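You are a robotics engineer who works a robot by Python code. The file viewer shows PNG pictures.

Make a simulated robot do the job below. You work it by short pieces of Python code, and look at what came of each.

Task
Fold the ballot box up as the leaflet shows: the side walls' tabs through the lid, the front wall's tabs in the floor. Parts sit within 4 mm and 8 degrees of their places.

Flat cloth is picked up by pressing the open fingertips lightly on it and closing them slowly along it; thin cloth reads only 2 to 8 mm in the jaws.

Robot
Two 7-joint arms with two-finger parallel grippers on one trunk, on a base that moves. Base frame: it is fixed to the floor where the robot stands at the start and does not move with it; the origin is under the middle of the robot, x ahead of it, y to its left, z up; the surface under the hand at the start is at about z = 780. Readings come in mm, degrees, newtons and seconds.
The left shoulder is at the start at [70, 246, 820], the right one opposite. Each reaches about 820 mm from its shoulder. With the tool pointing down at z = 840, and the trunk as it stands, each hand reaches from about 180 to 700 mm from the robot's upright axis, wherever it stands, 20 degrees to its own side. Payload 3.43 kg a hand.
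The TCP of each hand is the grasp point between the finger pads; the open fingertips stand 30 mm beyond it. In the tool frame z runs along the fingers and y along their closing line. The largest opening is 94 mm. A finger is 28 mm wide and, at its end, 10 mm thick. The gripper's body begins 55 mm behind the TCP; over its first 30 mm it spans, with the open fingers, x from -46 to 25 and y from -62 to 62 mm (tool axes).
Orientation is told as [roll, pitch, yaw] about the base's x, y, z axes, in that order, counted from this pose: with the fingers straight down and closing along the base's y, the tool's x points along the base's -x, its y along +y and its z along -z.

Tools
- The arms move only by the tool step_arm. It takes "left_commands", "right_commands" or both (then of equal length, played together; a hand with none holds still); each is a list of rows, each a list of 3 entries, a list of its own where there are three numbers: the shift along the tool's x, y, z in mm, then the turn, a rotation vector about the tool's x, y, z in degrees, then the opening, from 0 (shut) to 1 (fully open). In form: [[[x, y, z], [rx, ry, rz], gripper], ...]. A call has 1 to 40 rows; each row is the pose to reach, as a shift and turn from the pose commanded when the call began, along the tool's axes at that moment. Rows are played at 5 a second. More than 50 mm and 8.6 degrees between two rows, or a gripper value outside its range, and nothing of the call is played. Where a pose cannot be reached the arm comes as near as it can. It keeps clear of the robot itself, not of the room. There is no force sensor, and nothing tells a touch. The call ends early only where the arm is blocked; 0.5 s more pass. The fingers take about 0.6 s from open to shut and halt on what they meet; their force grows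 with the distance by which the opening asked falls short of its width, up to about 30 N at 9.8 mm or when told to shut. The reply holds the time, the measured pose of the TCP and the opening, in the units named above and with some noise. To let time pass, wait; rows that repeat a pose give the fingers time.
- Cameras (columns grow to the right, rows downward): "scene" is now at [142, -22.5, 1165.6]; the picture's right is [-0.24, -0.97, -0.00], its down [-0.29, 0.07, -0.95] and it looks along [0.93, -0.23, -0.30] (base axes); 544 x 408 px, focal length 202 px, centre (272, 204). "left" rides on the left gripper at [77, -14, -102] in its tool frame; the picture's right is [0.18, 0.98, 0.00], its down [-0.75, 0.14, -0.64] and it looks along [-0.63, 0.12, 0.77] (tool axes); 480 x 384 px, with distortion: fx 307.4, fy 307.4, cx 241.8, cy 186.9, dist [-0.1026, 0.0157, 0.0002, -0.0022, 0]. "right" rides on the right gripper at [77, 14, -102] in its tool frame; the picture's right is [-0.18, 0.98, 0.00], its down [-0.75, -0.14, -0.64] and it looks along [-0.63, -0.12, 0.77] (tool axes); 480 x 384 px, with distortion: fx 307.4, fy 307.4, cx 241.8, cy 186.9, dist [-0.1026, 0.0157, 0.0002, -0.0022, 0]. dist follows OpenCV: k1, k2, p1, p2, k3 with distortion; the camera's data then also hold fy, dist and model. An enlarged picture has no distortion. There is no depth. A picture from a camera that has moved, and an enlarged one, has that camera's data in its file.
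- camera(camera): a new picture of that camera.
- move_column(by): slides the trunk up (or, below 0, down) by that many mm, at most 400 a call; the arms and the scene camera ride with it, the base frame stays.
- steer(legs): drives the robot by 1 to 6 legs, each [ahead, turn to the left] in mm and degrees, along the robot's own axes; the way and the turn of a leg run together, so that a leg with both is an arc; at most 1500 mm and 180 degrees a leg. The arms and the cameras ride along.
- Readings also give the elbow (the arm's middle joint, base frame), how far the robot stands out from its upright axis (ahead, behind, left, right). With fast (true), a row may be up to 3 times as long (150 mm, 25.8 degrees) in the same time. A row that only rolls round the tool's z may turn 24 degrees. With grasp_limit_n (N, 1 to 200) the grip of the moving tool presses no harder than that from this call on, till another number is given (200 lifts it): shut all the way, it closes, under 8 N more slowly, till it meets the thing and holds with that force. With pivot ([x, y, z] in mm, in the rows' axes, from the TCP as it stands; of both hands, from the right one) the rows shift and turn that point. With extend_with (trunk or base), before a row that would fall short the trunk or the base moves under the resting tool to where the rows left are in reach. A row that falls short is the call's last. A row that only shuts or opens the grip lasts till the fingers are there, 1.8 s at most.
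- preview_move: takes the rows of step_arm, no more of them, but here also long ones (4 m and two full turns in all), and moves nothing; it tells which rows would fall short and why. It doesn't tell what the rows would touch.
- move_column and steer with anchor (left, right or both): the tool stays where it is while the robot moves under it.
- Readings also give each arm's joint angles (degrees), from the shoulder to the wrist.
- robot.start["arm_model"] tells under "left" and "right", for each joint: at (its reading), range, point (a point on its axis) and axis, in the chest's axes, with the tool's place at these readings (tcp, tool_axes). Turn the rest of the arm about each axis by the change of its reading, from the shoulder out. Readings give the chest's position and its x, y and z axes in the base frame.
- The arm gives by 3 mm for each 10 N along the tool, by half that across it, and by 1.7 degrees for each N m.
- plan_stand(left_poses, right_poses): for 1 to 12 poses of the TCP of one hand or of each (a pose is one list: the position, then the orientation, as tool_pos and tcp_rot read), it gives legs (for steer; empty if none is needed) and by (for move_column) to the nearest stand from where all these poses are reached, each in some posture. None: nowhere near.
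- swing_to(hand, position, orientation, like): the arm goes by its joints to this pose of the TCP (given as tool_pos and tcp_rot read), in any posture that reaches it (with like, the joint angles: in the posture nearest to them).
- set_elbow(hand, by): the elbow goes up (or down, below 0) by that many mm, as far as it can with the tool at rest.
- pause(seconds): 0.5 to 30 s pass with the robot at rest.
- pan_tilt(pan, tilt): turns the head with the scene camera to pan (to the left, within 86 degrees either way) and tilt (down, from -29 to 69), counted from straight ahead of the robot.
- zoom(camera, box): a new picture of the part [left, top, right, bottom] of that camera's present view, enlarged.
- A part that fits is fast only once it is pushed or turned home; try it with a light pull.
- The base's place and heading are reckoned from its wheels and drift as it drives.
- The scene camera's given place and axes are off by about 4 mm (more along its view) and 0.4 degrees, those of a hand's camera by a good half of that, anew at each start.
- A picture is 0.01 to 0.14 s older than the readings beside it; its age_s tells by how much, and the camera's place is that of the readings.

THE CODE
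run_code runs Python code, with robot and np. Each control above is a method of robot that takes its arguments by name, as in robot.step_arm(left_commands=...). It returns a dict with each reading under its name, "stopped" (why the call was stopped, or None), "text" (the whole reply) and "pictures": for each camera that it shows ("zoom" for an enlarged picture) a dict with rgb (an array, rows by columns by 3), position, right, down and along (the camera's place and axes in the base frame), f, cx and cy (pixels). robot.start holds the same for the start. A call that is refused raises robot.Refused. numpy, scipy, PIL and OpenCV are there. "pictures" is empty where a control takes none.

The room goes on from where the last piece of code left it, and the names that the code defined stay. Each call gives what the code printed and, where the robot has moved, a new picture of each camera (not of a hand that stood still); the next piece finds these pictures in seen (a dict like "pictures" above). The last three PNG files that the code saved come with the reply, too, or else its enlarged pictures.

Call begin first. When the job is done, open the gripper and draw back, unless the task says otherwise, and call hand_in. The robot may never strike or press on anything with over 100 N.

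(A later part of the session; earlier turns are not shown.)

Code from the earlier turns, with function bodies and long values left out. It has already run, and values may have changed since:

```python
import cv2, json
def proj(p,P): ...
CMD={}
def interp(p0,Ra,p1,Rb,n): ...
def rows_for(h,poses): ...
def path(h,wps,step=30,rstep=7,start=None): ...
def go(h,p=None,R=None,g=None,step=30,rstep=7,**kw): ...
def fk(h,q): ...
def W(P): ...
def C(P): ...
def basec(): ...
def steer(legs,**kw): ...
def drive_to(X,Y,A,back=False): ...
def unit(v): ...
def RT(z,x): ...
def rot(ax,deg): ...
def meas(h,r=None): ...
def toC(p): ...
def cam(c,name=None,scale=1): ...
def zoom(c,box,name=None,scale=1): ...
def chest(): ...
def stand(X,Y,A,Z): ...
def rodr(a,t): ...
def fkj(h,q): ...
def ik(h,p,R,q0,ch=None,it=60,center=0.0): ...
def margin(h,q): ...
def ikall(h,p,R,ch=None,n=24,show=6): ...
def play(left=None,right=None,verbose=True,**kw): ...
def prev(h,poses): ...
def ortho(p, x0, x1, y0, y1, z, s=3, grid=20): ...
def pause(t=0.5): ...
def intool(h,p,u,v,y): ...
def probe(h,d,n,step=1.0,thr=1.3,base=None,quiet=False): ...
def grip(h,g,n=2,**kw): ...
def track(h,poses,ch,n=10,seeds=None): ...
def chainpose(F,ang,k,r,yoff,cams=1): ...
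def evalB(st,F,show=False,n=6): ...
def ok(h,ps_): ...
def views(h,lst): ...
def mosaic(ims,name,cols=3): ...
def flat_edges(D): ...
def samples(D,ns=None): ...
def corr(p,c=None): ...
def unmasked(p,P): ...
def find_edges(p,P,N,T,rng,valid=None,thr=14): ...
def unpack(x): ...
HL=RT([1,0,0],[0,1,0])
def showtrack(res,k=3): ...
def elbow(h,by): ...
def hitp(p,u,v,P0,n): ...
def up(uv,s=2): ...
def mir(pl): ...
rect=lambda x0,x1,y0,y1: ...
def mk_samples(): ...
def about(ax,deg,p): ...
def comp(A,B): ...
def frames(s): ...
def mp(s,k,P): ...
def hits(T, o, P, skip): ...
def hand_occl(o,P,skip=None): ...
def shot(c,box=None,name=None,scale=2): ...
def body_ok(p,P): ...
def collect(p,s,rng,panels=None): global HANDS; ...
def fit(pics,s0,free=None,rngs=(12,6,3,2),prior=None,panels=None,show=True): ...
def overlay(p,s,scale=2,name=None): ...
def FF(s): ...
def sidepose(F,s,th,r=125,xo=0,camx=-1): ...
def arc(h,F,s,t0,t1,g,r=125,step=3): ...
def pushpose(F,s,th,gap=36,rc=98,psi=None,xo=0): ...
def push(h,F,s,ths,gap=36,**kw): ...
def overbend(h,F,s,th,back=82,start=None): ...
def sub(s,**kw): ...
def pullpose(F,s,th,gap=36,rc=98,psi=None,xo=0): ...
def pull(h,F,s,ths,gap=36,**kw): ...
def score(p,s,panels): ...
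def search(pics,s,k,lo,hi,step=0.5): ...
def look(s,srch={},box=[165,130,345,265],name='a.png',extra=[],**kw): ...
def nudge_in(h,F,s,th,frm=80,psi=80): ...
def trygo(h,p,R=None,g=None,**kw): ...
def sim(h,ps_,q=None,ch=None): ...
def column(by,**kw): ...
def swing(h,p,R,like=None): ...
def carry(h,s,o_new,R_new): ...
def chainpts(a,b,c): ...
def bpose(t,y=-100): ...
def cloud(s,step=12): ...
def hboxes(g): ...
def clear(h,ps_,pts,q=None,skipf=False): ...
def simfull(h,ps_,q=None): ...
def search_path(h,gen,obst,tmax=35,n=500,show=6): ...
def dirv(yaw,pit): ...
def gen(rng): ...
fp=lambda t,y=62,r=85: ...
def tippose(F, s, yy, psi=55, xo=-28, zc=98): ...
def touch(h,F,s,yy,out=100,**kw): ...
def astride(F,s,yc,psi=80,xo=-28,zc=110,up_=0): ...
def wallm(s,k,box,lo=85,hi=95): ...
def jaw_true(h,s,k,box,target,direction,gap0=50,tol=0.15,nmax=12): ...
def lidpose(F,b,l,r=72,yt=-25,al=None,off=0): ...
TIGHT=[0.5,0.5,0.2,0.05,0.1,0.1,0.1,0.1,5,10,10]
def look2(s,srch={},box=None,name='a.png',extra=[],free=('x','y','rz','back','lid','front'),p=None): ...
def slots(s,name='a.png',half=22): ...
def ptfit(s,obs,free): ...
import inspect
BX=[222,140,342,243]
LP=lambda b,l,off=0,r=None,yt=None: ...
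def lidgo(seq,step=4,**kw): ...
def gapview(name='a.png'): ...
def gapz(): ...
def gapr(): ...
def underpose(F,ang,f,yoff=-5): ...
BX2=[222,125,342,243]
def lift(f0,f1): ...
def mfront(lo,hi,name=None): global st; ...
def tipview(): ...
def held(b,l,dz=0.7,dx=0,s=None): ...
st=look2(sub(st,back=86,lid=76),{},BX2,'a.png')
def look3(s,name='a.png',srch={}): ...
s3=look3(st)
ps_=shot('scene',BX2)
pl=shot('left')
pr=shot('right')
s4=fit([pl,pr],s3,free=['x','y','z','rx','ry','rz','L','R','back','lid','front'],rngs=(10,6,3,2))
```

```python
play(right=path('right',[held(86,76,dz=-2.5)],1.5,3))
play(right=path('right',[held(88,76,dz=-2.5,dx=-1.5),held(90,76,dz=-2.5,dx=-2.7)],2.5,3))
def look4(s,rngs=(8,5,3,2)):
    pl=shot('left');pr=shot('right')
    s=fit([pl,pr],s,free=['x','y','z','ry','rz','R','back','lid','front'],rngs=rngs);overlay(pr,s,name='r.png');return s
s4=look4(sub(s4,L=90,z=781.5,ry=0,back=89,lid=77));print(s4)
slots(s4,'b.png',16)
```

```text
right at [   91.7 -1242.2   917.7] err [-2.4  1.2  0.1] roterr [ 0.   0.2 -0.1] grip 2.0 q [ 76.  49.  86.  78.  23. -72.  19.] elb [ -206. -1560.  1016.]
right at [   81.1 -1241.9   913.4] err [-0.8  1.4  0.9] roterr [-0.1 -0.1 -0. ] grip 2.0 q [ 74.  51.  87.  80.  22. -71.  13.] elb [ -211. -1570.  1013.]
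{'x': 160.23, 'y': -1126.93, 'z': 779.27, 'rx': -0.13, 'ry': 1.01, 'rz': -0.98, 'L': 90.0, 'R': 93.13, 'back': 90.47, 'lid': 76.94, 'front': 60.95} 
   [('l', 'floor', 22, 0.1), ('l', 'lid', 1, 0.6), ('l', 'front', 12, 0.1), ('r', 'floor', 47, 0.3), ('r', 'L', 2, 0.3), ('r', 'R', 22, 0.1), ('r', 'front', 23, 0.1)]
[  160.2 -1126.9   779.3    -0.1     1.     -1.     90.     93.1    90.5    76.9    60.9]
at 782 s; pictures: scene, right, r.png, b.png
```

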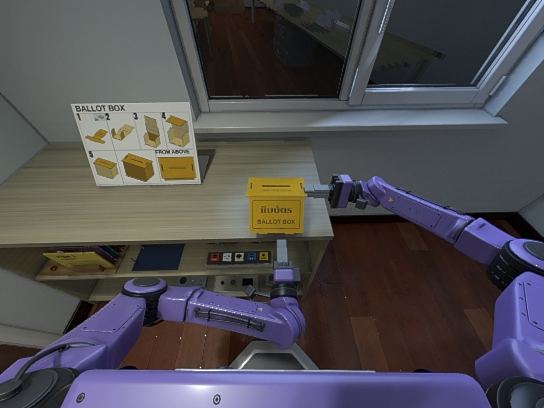

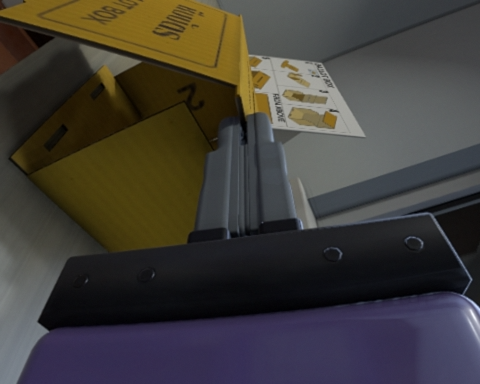

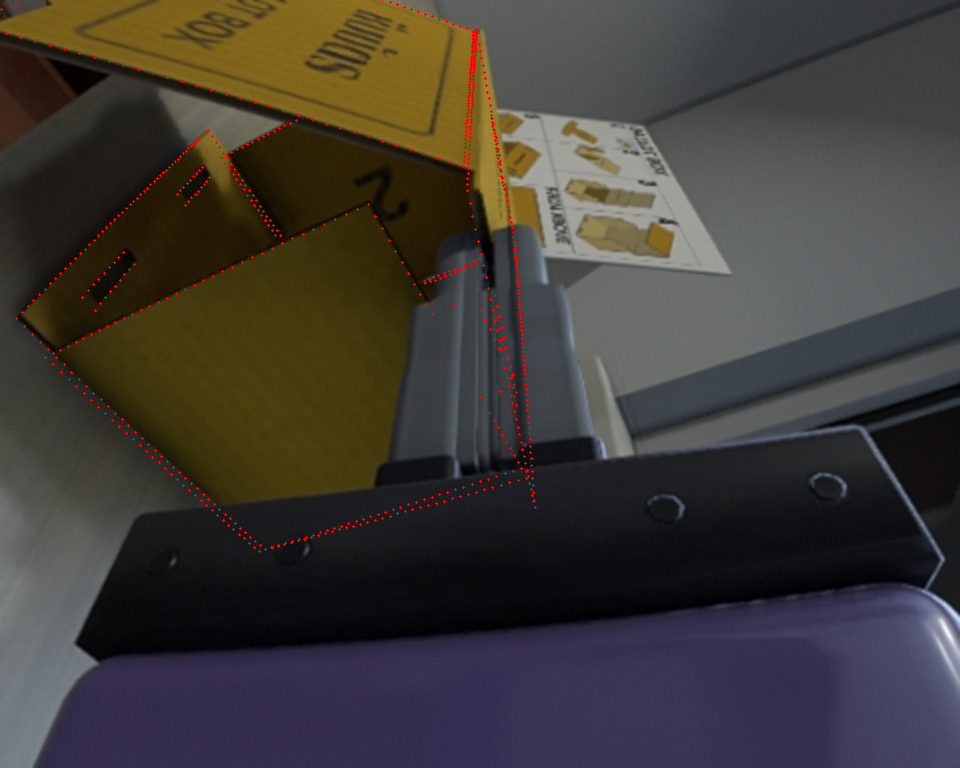

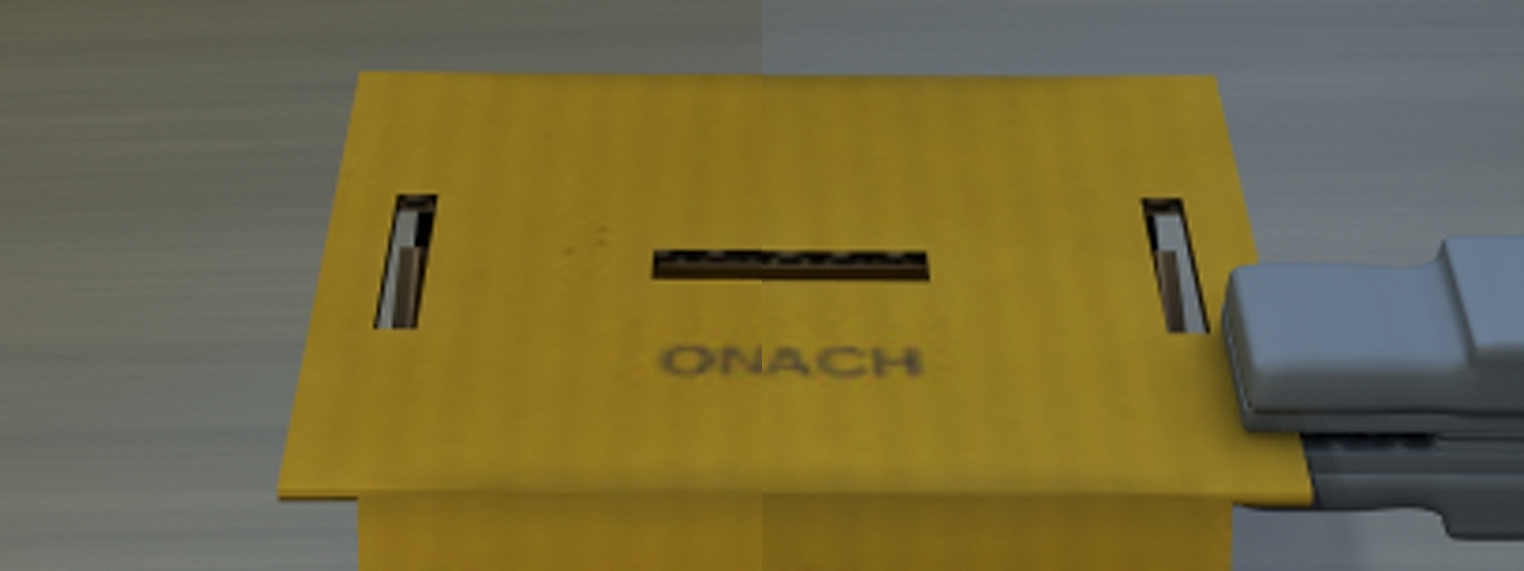

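```python
play(right=path('right',[held(90,79.5,dz=-2.3,dx=-3.2),held(90,83,dz=-2,dx=-3.4)],2,3))
st=look2(sub(st,x=160.5,back=90,lid=83),{},BX2,'a.png');print(st)
slots(st,'b.png',16)
```

```text
right at [   77.3 -1242.4   903.4] err [-1.7  0.8  0. ] roterr [ 0.1  0.1 -0. ] grip 2.0 q [ 72.  51.  88.  80.  22. -71.   6.] elb [ -214. -1568.  1008.]
{'x': 160.49, 'y': -1128.98, 'z': 781.2, 'rx': 0.1, 'ry': 0.0, 'rz': -0.92, 'L': 89.98, 'R': 89.98, 'back': 90.74, 'lid': 82.39, 'front': 63.57} 
   [('s', 'lid', 45, 0.1), ('s', 'front', 63, 0.2)]
[  160.5 -1129.    781.2     0.1     0.     -0.9    90.     90.     90.7    82.4    63.6]
at 783 s; pictures: scene, right, a.png, b.png
```

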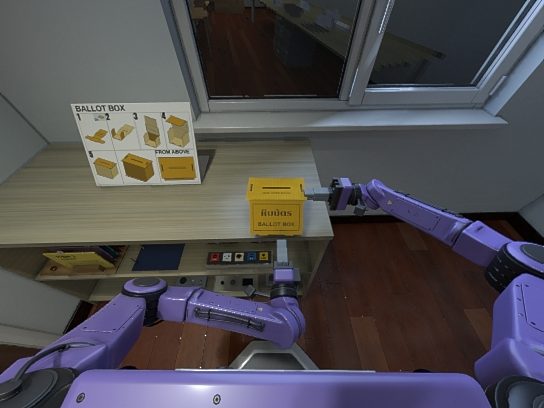

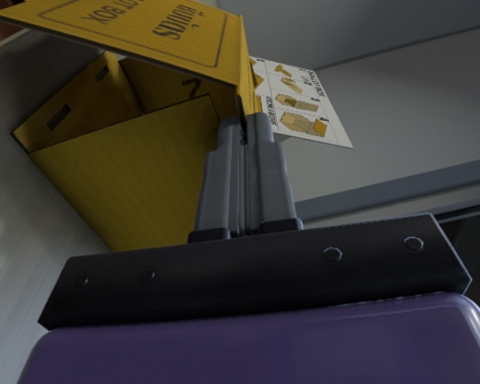

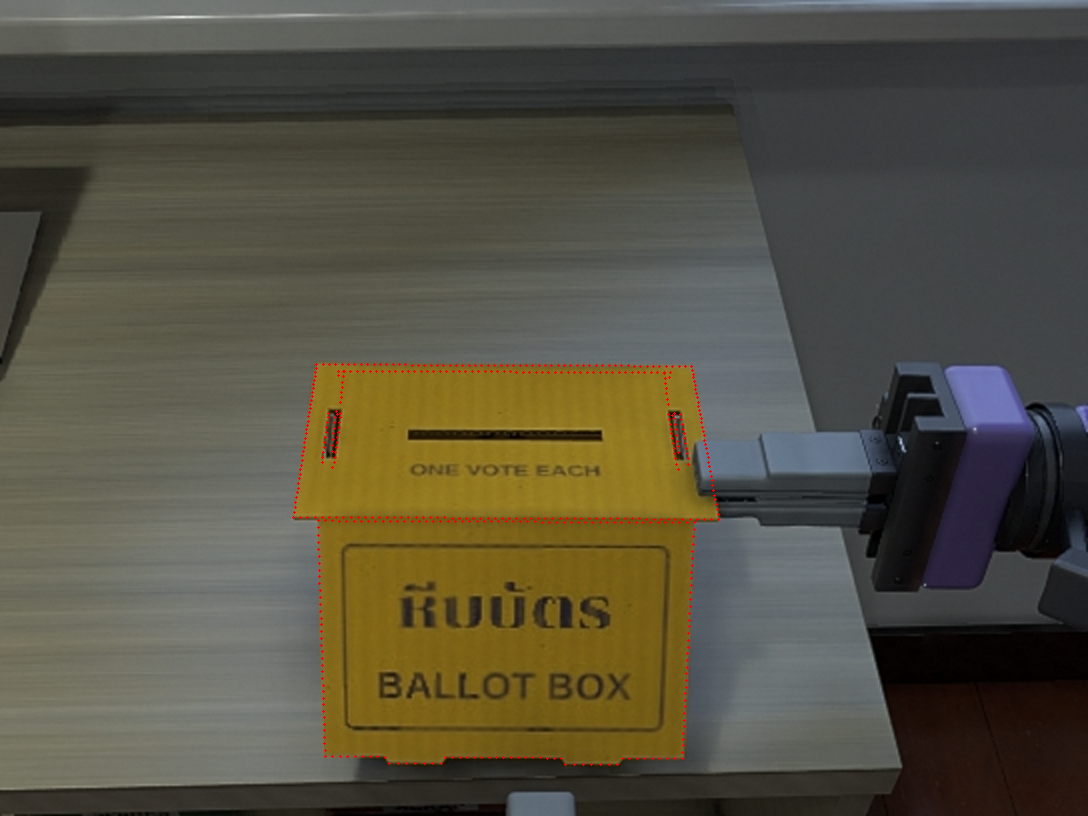

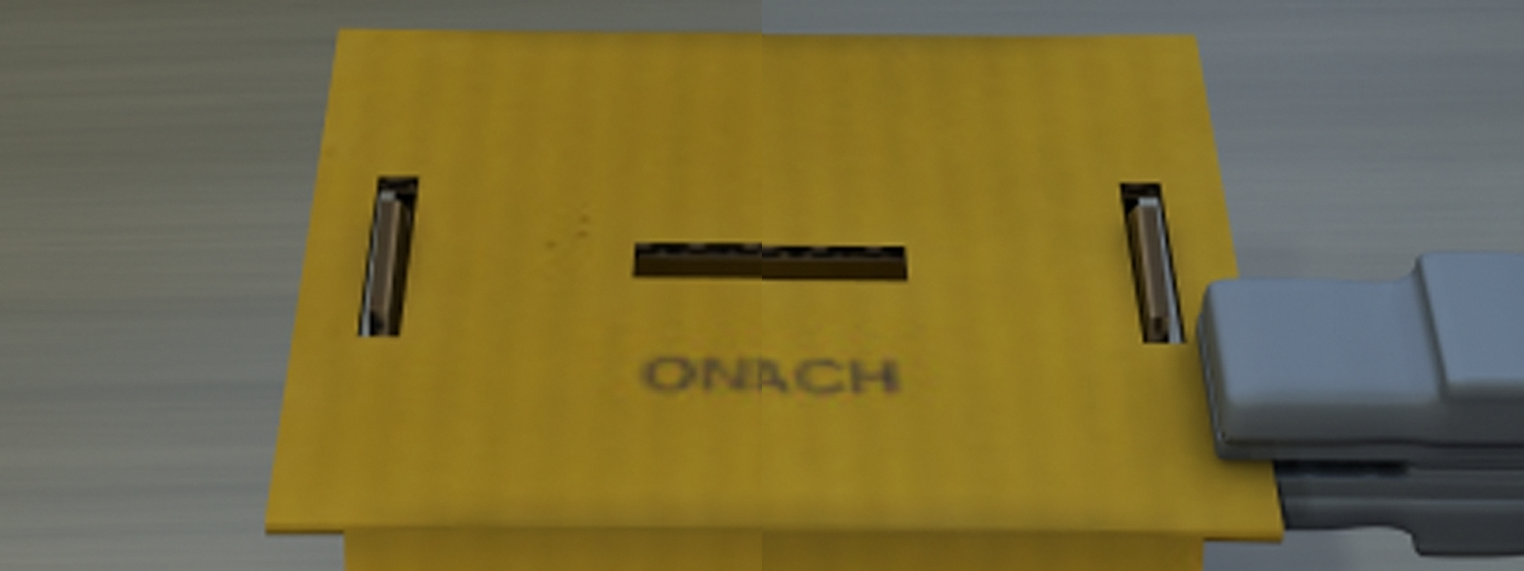

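```python
play(right=path('right',[held(90,85.5,dz=-1.5,dx=-3.4)],2,3))
st=look2(sub(st,lid=85),{},BX2,None);print(st)
def fpush(s,f,yoff=-52,r=85):
    o,R=FF(s);P,U=chainpts(s[8],s[9],f);u=U[2];nout=np.array([u[2],0,-u[0]])
    c=P[2]+r*u+1.5*nout
    return o+R@np.array([c[0]-30,yoff,c[2]+8.5]),HL,0
sA=sub(st,back=90,lid=st[8]+st[9]-90)
fs=np.arange(60,89,3.5)
for f in (60,75,88,95): print(f,fpush(sA,f)[0].round(1))
ps=path('left',[(fpush(sA,60)[0]+[-25,0,0],HL,0),fpush(sA,60)],10)+[fpush(sA,f) for f in fs[1:]]
o_,t_=ok('left',ps+[fpush(sA,96)]);print(t_);assert o_
play(left=ps)
st=look2(sub(st,front=88),{'front':(80,95)},BX2,'a.png');print(st)
```

```text
right at [   76.1 -1242.2   901. ] err [-2.5  1.   0.6] roterr [0.  0.4 0.1] grip 2.0 q [ 72.  50.  88.  80.  21. -71.   4.] elb [ -217. -1566.  1006.]
{'x': 160.49, 'y': -1128.98, 'z': 781.2, 'rx': 0.1, 'ry': 0.0, 'rz': -0.9, 'L': 89.98, 'R': 89.98, 'back': 90.41, 'lid': 84.83, 'front': 62.91} 
   [('s', 'L', 2, 0.7), ('s', 'R', 1, 0.3), ('s', 'lid', 45, 0.1), ('s', 'front', 63, 0.2)]
[  160.5 -1129.    781.2     0.1     0.     -0.9    90.     90.     90.4    84.8    62.9]
60 [  -28.8 -1178.1   841.6]
75 [   -9.3 -1178.4   831.1]
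88 [    9.4 -1178.7   826.3]
95 [   19.7 -1178.9   825.5]
every row is in reach
left at [    8.7 -1179.9   824.3] err [-0.7 -1.2 -2. ] roterr [ 0.1 -0.3 -0.1] grip 0.2 q [ 49.  10.  84.  98. -80. 114. 148.] elb [-182. -846.  878.]
{'x': 160.87, 'y': -1128.99, 'z': 781.2, 'rx': 0.1, 'ry': 0.0, 'rz': -0.9, 'L': 89.98, 'R': 89.98, 'back': 90.07, 'lid': 86.16, 'front': 87.57} 
   [('s', 'floor', 23, 0.2), ('s', 'L', 2, 0.9), ('s', 'R', 1, 0.2), ('s', 'lid', 45, 0.1), ('s', 'front', 40, 0.1)]
[  160.9 -1129.    781.2     0.1     0.     -0.9    90.     90.     90.1    86.2    87.6]
at 788 s; pictures: scene, left, z.png, a.png
```

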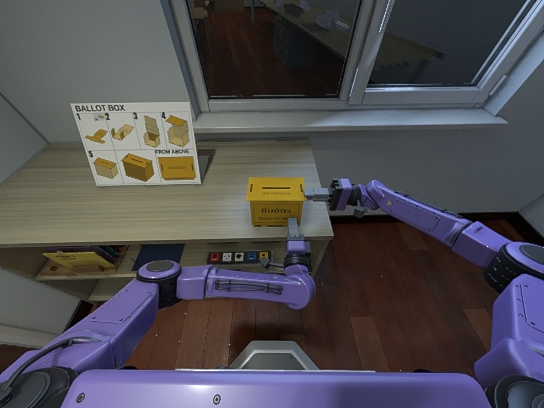

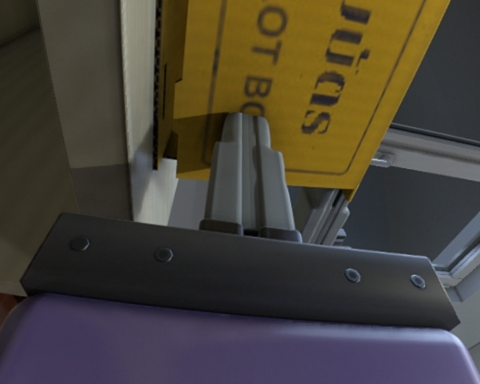

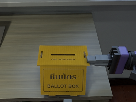

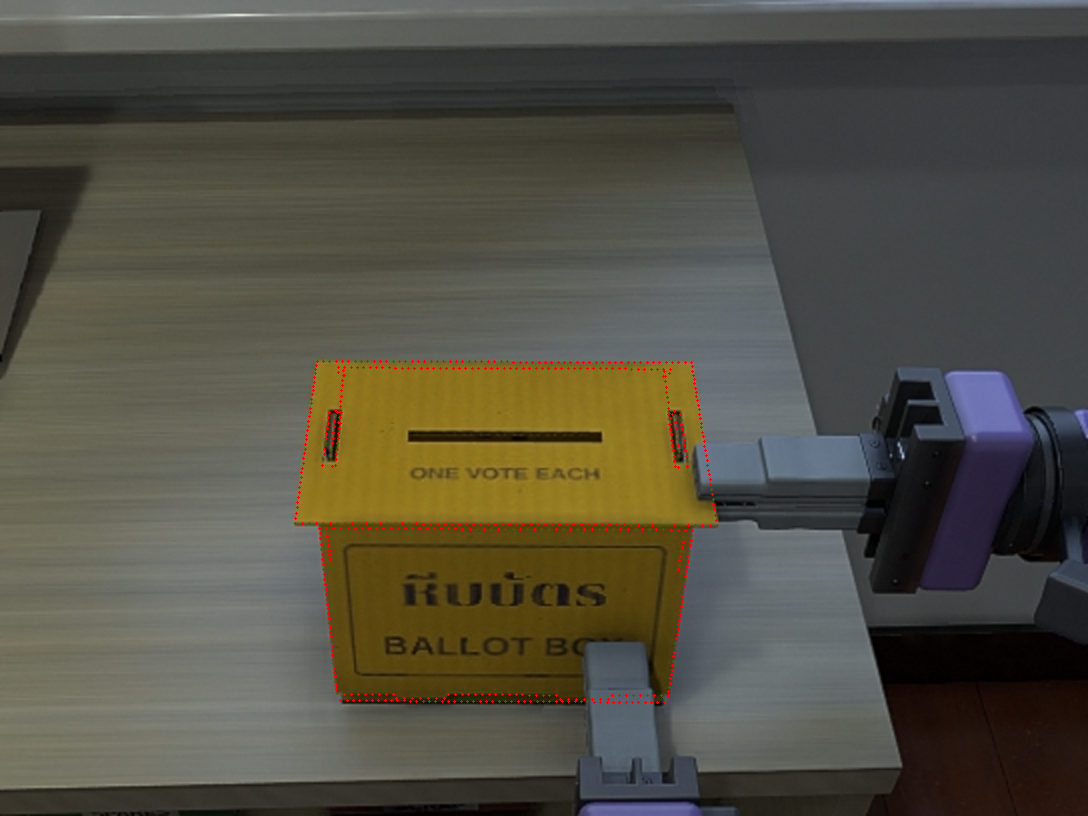

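```python
pL=CMD['left'][0].copy()
go('left',pL+[8,0,0],HL,0,step=2)
def seam(name='b.png'):
    return shot('right',[10,60,190,204],name,2)
def gapl():
    p1=shot('left');c=proj(p1,mp(st,'floor',[[-110,-42,4]]))[0];hw=65;c[1]=max(c[1],hw*.8+1)
    p=shot('left',[c[0]-hw,c[1]-hw*.8,c[0]+hw,c[1]+hw*.8])
    im=np.rot90(p['rgb'],1)[120:360];return np.clip(im.astype(float)*1.6,0,255).astype(np.uint8)
st=look2(sub(st,front=93),{},BX,'a.png');print(st)
seam();mosaic([cv2.resize(gapl(),None,fx=2,fy=2)],'c.png',1)
```

```text
left at [   18.9 -1179.1   824.5] err [ 1.5 -0.4 -1.8] roterr [ 0.1 -0.2 -0.1] grip 0.2 q [ 50.  10.  84.  97. -78. 113. 150.] elb [-180. -847.  884.]
{'x': 161.49, 'y': -1128.93, 'z': 781.2, 'rx': 0.1, 'ry': 0.0, 'rz': -0.94, 'L': 89.98, 'R': 89.98, 'back': 90.31, 'lid': 85.89, 'front': 93.18} 
   [('s', 'floor', 32, 0.2), ('s', 'L', 1, 0.6), ('s', 'R', 1, 0.3), ('s', 'lid', 46, 0.2), ('s', 'front', 40, 0.1)]
[  161.5 -1128.9   781.2     0.1     0.     -0.9    90.     90.     90.3    85.9    93.2]
at 790 s; pictures: scene, left, a.png, b.png, c.png
```

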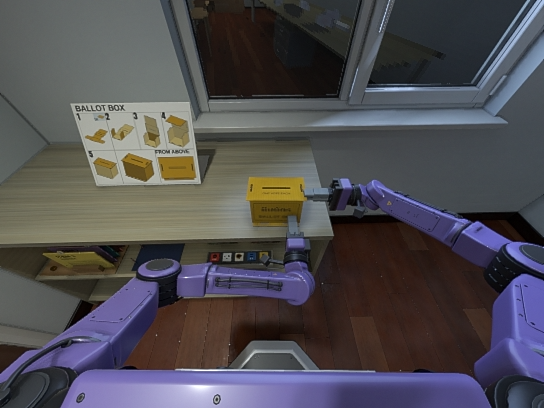

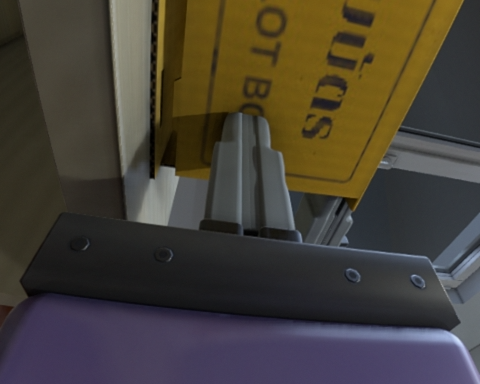

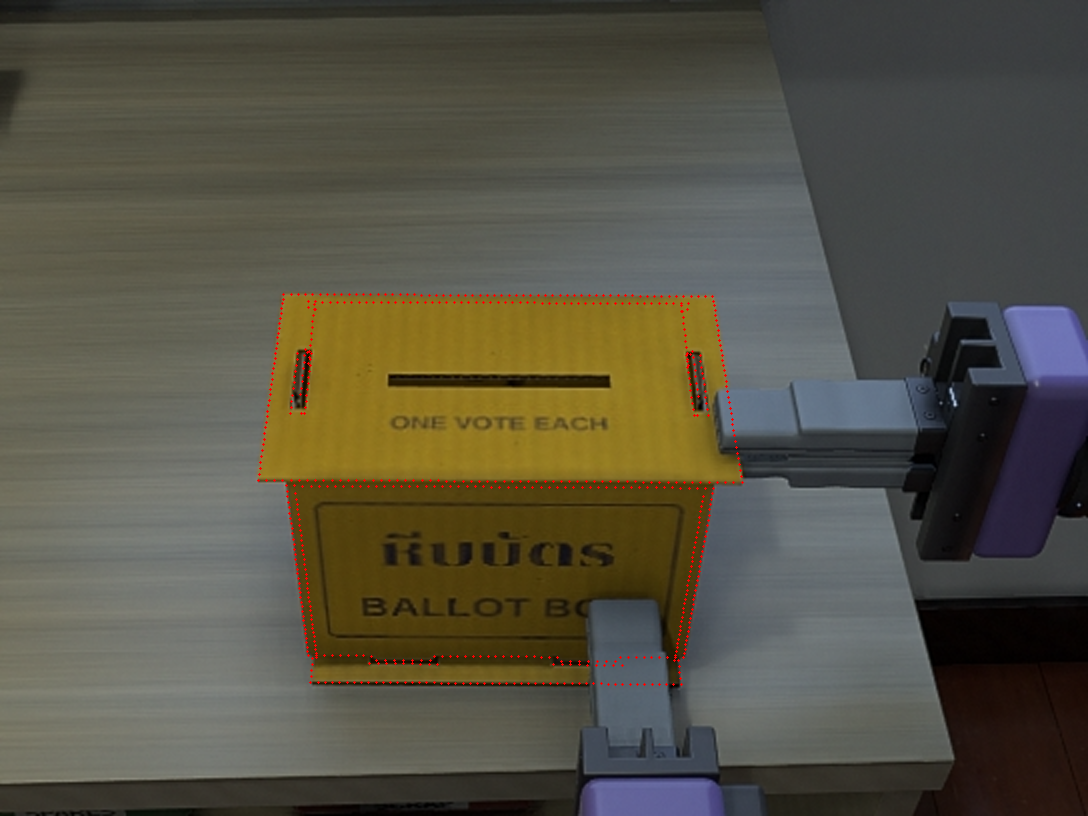

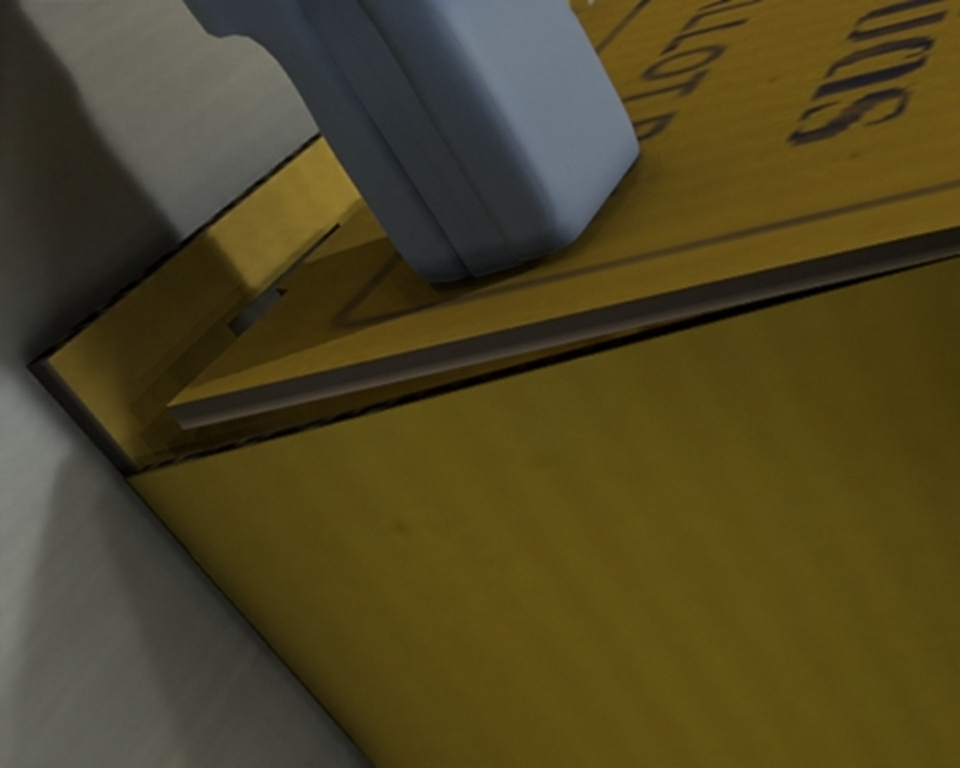

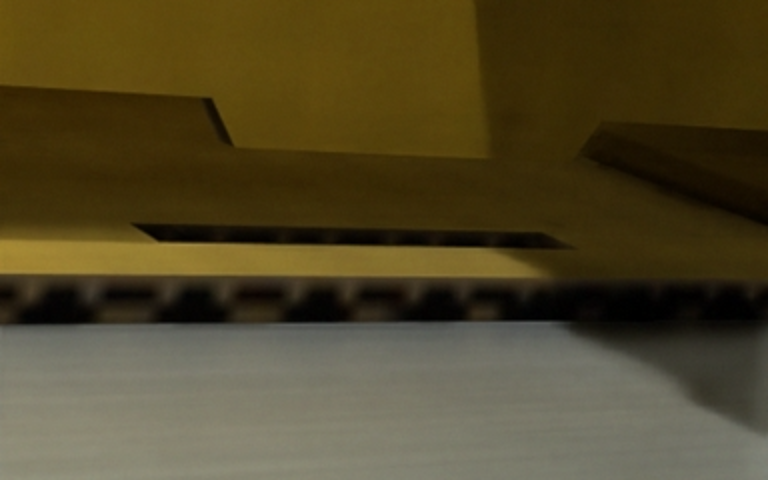

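```python
pl1=pL+[10.5,0,-3]
a=path('left',[(pl1,HL,0)],1.3);b=path('right',[held(90,87.2,dz=-1.5,dx=-3.4)],0.8,3)
play(left=a,right=b)
seam();mosaic([cv2.resize(gapl(),None,fx=2,fy=2)],'c.png',1)
```

```text
left at [   20.2 -1179.6   823. ] err [ 0.3 -0.9 -0.3] roterr [ 0.1 -0.2 -0.1] grip 0.2 q [ 50.  10.  84.  97. -78. 112. 150.] elb [-179. -851.  884.]
right at [   76.8 -1242.5   898.2] err [-1.6  0.7  0.2] roterr [-0.2  0.2 -0.1] grip 2.0 q [ 72.  50.  88.  80.  21. -71.   2.] elb [ -214. -1567.  1003.]
at 791 s; pictures: scene, right, b.png, c.png
```

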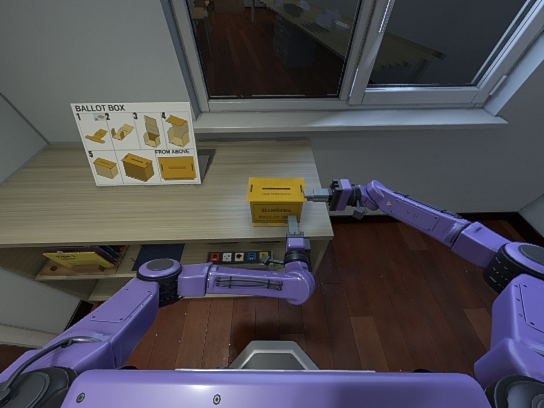

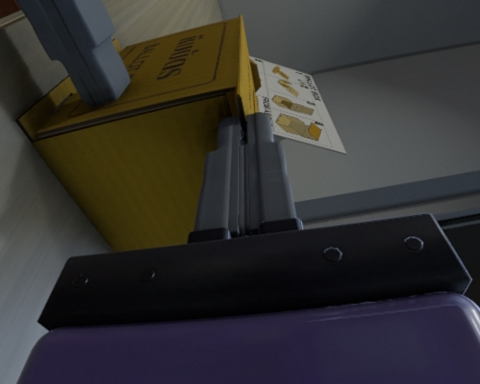

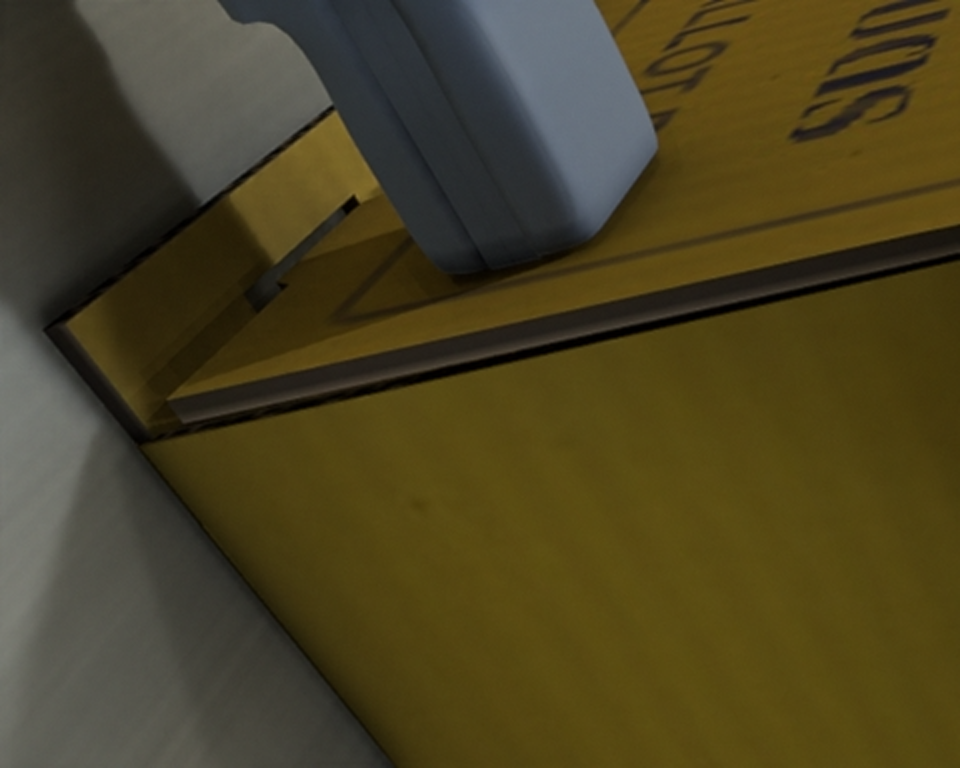

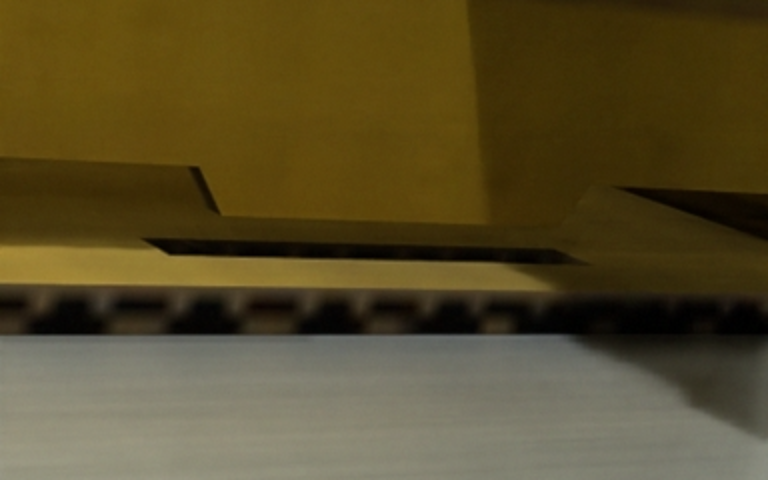

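```python
pl1=pL+[11.5,0,-6]
a=path('left',[(pl1,HL,0)],1.3);b=path('right',[held(90,88.8,dz=-1.5,dx=-3.4)],0.8,3)
play(left=a,right=b)
seam();mosaic([cv2.resize(gapl(),None,fx=2,fy=2)],'c.png',1)
```

```text
left at [   20.7 -1180.    820.1] err [-0.2 -1.3 -0.2] roterr [ 0.1 -0.4 -0. ] grip 0.2 q [ 50.  10.  84.  96. -78. 112. 151.] elb [-181. -849.  882.]
right at [   77.4 -1240.6   896.8] err [-0.9  2.5  1.1] roterr [-0.2  0.1 -0.2] grip 2.0 q [ 71.  50.  88.  80.  21. -71.  -0.] elb [ -215. -1565.  1005.]
at 792 s; pictures: scene, b.png, c.png
```

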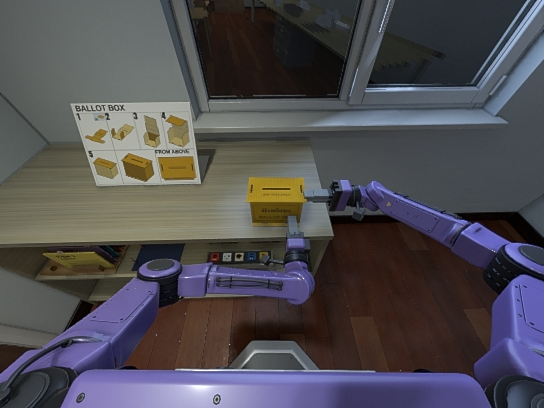

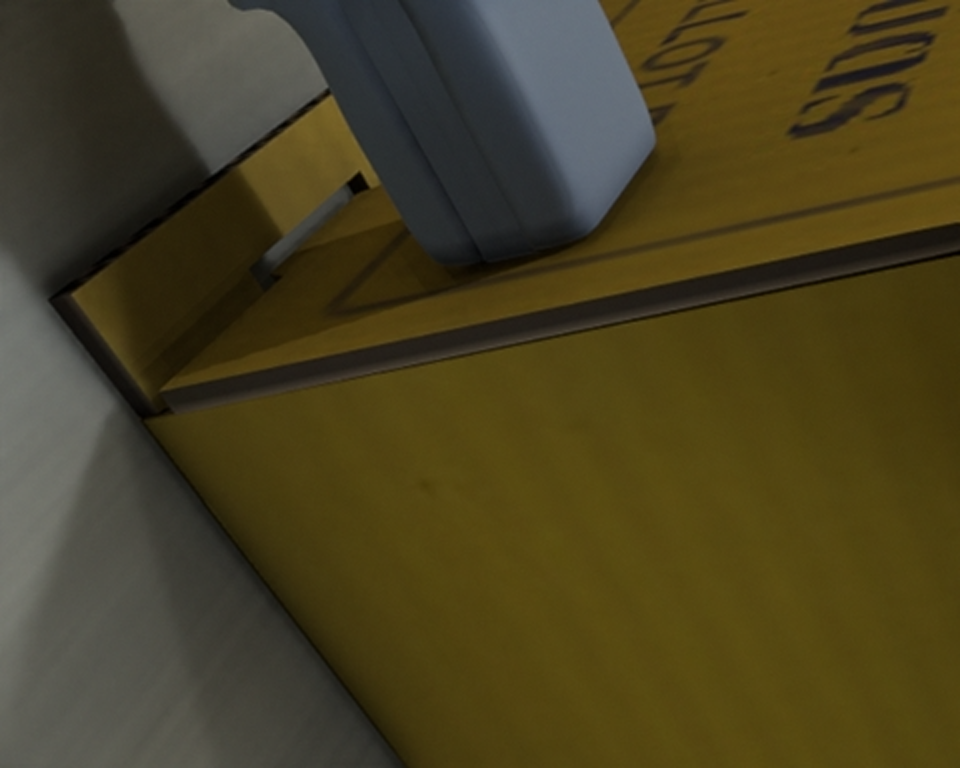

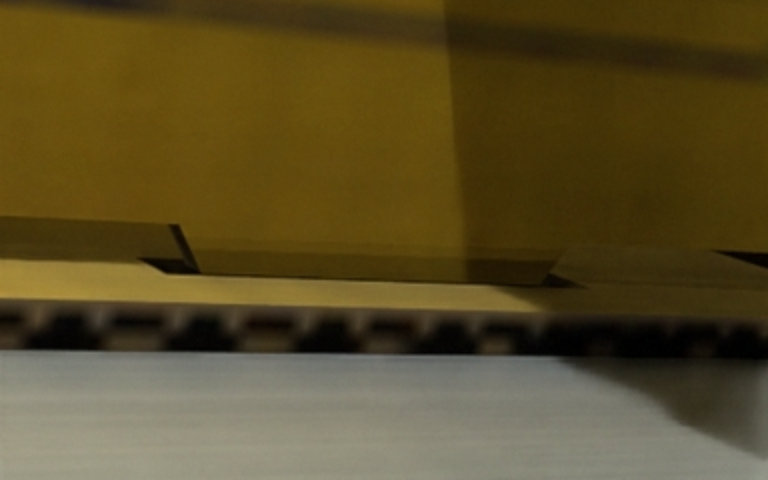

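```python
pl1=pL+[11.3,0,-8.5]
a=path('left',[(pl1,HL,0)],1.0);b=path('right',[held(90,90.2,dz=-2.7,dx=-3.4)],1.1,3)
play(left=a,right=b)
seam();mosaic([cv2.resize(gapl(),None,fx=2,fy=2)],'c.png',1)
```

```text
left at [   21.6 -1180.3   818. ] err [ 0.9 -1.6  0.2] roterr [ 0.1 -0.4 -0.1] grip 0.2 q [ 50.  10.  83.  96. -78. 112. 151.] elb [-182. -851.  882.]
right at [   76.8 -1242.3   894.8] err [-1.3  0.9  2.3] roterr [0.1 0.5 0.4] grip 2.0 q [ 71.  50.  89.  79.  21. -72.  -1.] elb [ -215. -1563.  1003.]
at 793 s; pictures: scene, b.png, c.png
```

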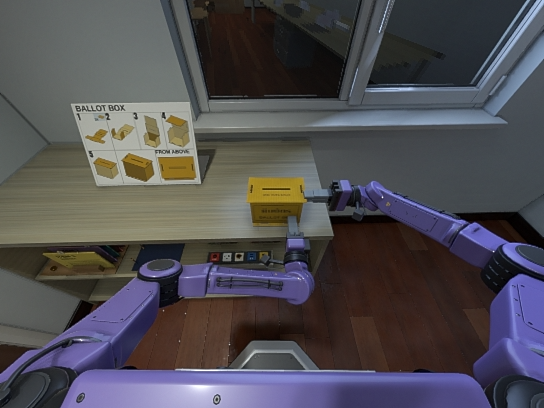

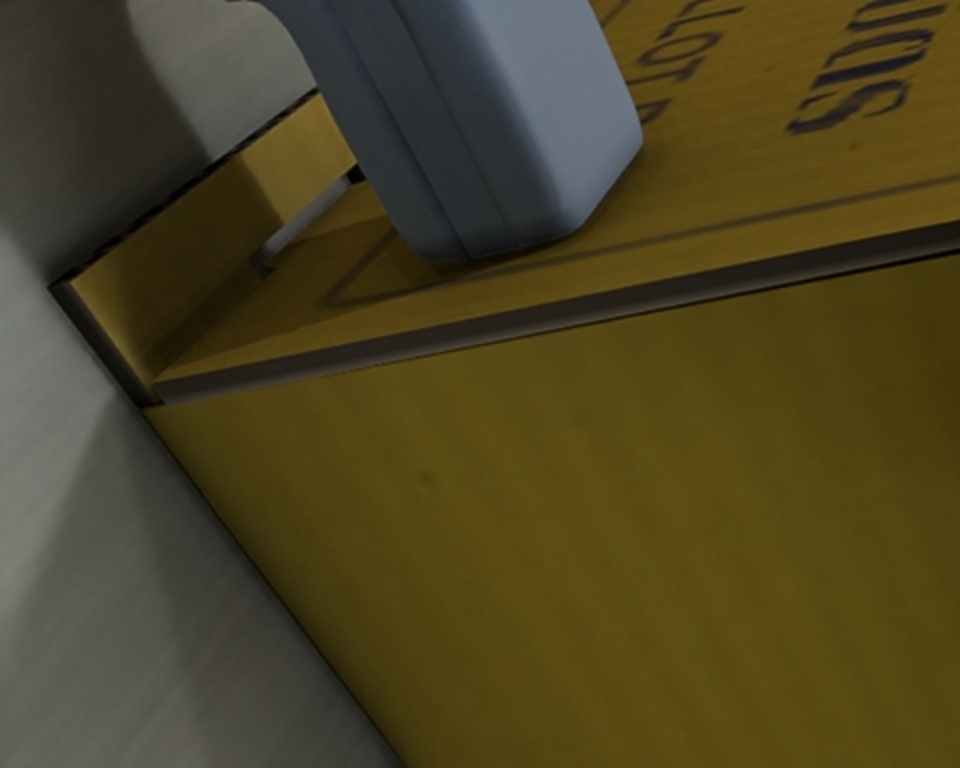

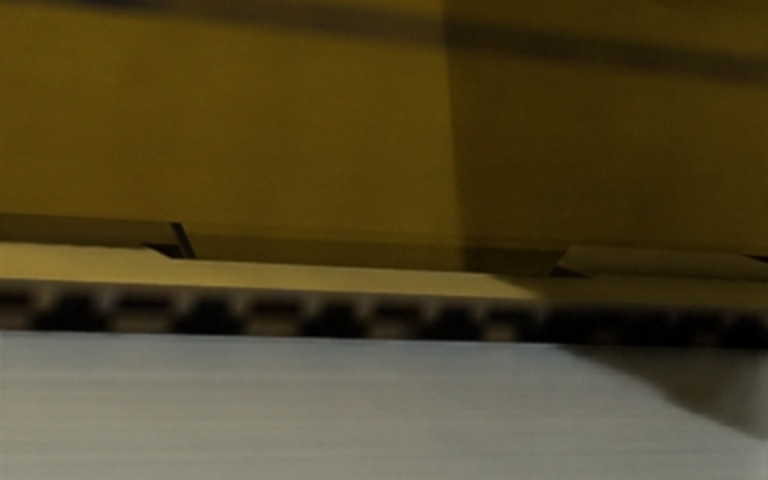

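```python
ims=[gapl()]
pl1=pL+[10.6,0,-10]
a=path('left',[(pl1,HL,0)],0.8);b=path('right',[held(90,90.6,dz=-4.2,dx=-3.4)],1.0,3)
play(left=a,right=b);ims.append(gapl())
go('left',pl1+[-3,0,0],HL,0,step=1);ims.append(gapl())
go('left',pl1+[-12,0,0],HL,0,step=3);ims.append(gapl())
seam();mosaic([cv2.resize(i,None,fx=1.5,fy=1.5) for i in ims],'c.png',2)
```

```text
left at [   18.5 -1179.8   815.2] err [-1.5 -1.1 -1.1] roterr [ 0.1 -0.4 -0. ] grip 0.2 q [ 49.  10.  84.  95. -78. 111. 151.] elb [-181. -850.  877.]
right at [   76.6 -1242.1   894.4] err [-1.5  1.1  3.9] roterr [0.4 0.6 0.1] grip 2.0 q [ 70.  50.  90.  79.  20. -72.  -1.] elb [ -217. -1567.   997.]
left at [   17.3 -1178.5   815.2] err [ 0.3  0.2 -1.1] roterr [ 0.1 -0.4 -0. ] grip 0.2 q [ 49.  10.  84.  96. -79. 112. 151.] elb [-186. -849.  875.]
left at [    8.7 -1178.3   816. ] err [ 0.7  0.4 -0.3] roterr [ 0.2 -0.4 -0.1] grip 0.2 q [ 48.  10.  84.  97. -80. 113. 149.] elb [-187. -849.  875.]
at 797 s; pictures: scene, left, b.png, c.png
```

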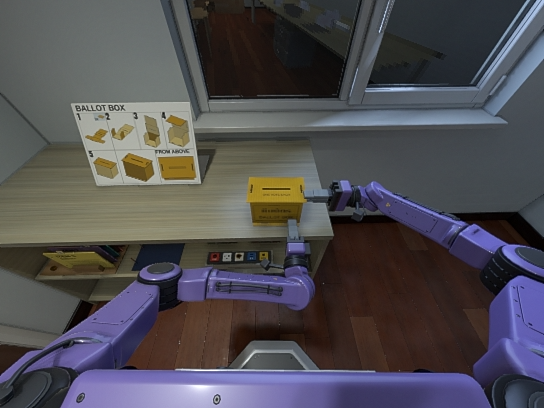

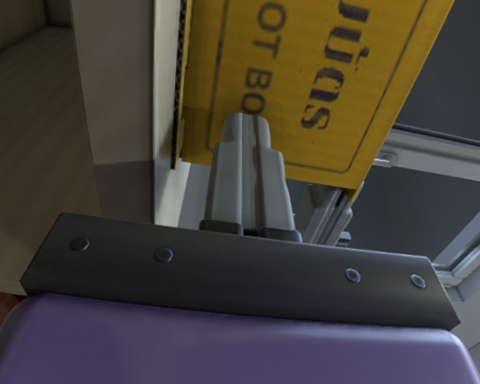

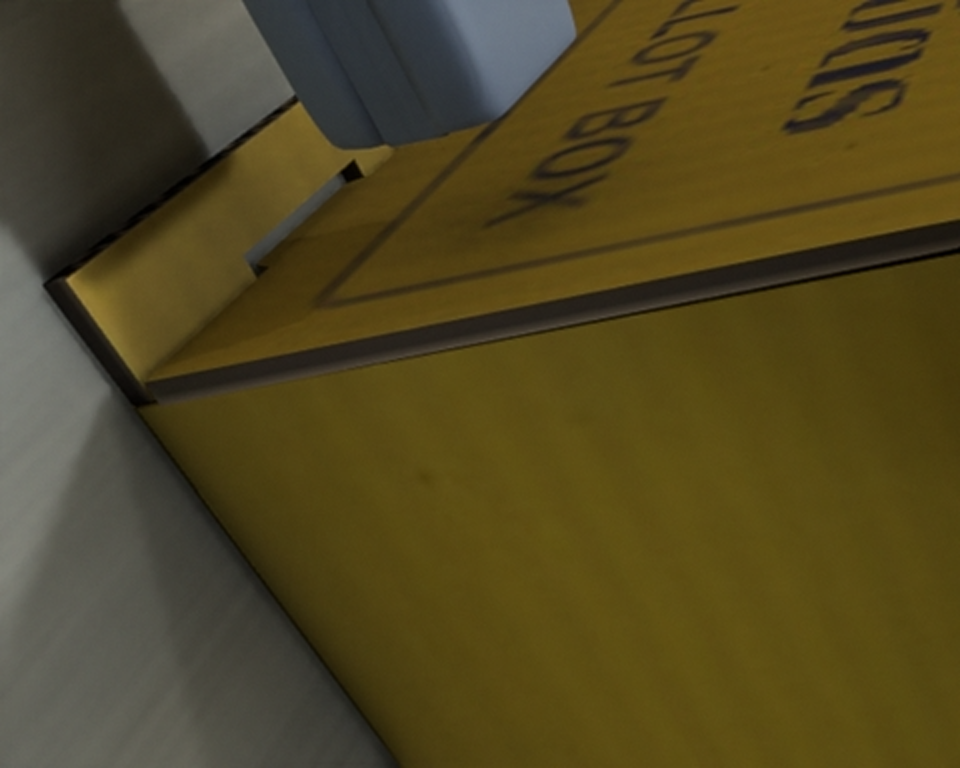

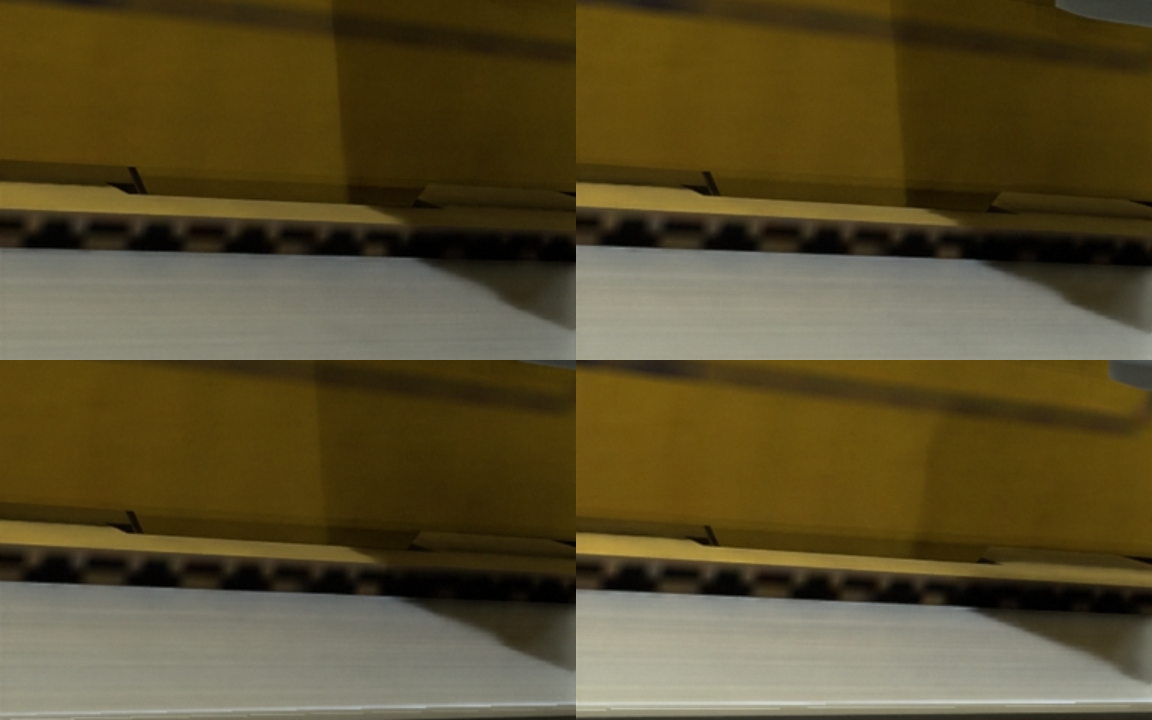

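```python
pr0,Rr0=CMD['right'];ims=[gapl()]
play(right=[(pr0+[0,0,1],Rr0,0),(pr0+[0,0,1.5],Rr0,4/94),(pr0+[0,0,2],Rr0,8/94),(pr0+[0,0,2.5],Rr0,12/94),(pr0+[0,0,3],Rr0,16/94),(pr0+[0,0,3],Rr0,16/94)])
ims.append(gapl());pause(2);ims.append(gapl());pause(5);ims.append(gapl())
seam();mosaic([cv2.resize(i,None,fx=1.5,fy=1.5) for i in ims],'c.png',2)
```

```text
right at [   77.1 -1242.1   893.6] err [-1.   1.   0.1] roterr [-0.1  0.1  0.1] grip 16.4 q [ 70.  50.  90.  80.  20. -71.  -1.] elb [ -217. -1567.   997.]
at 805 s; pictures: scene, right, b.png, c.png
```

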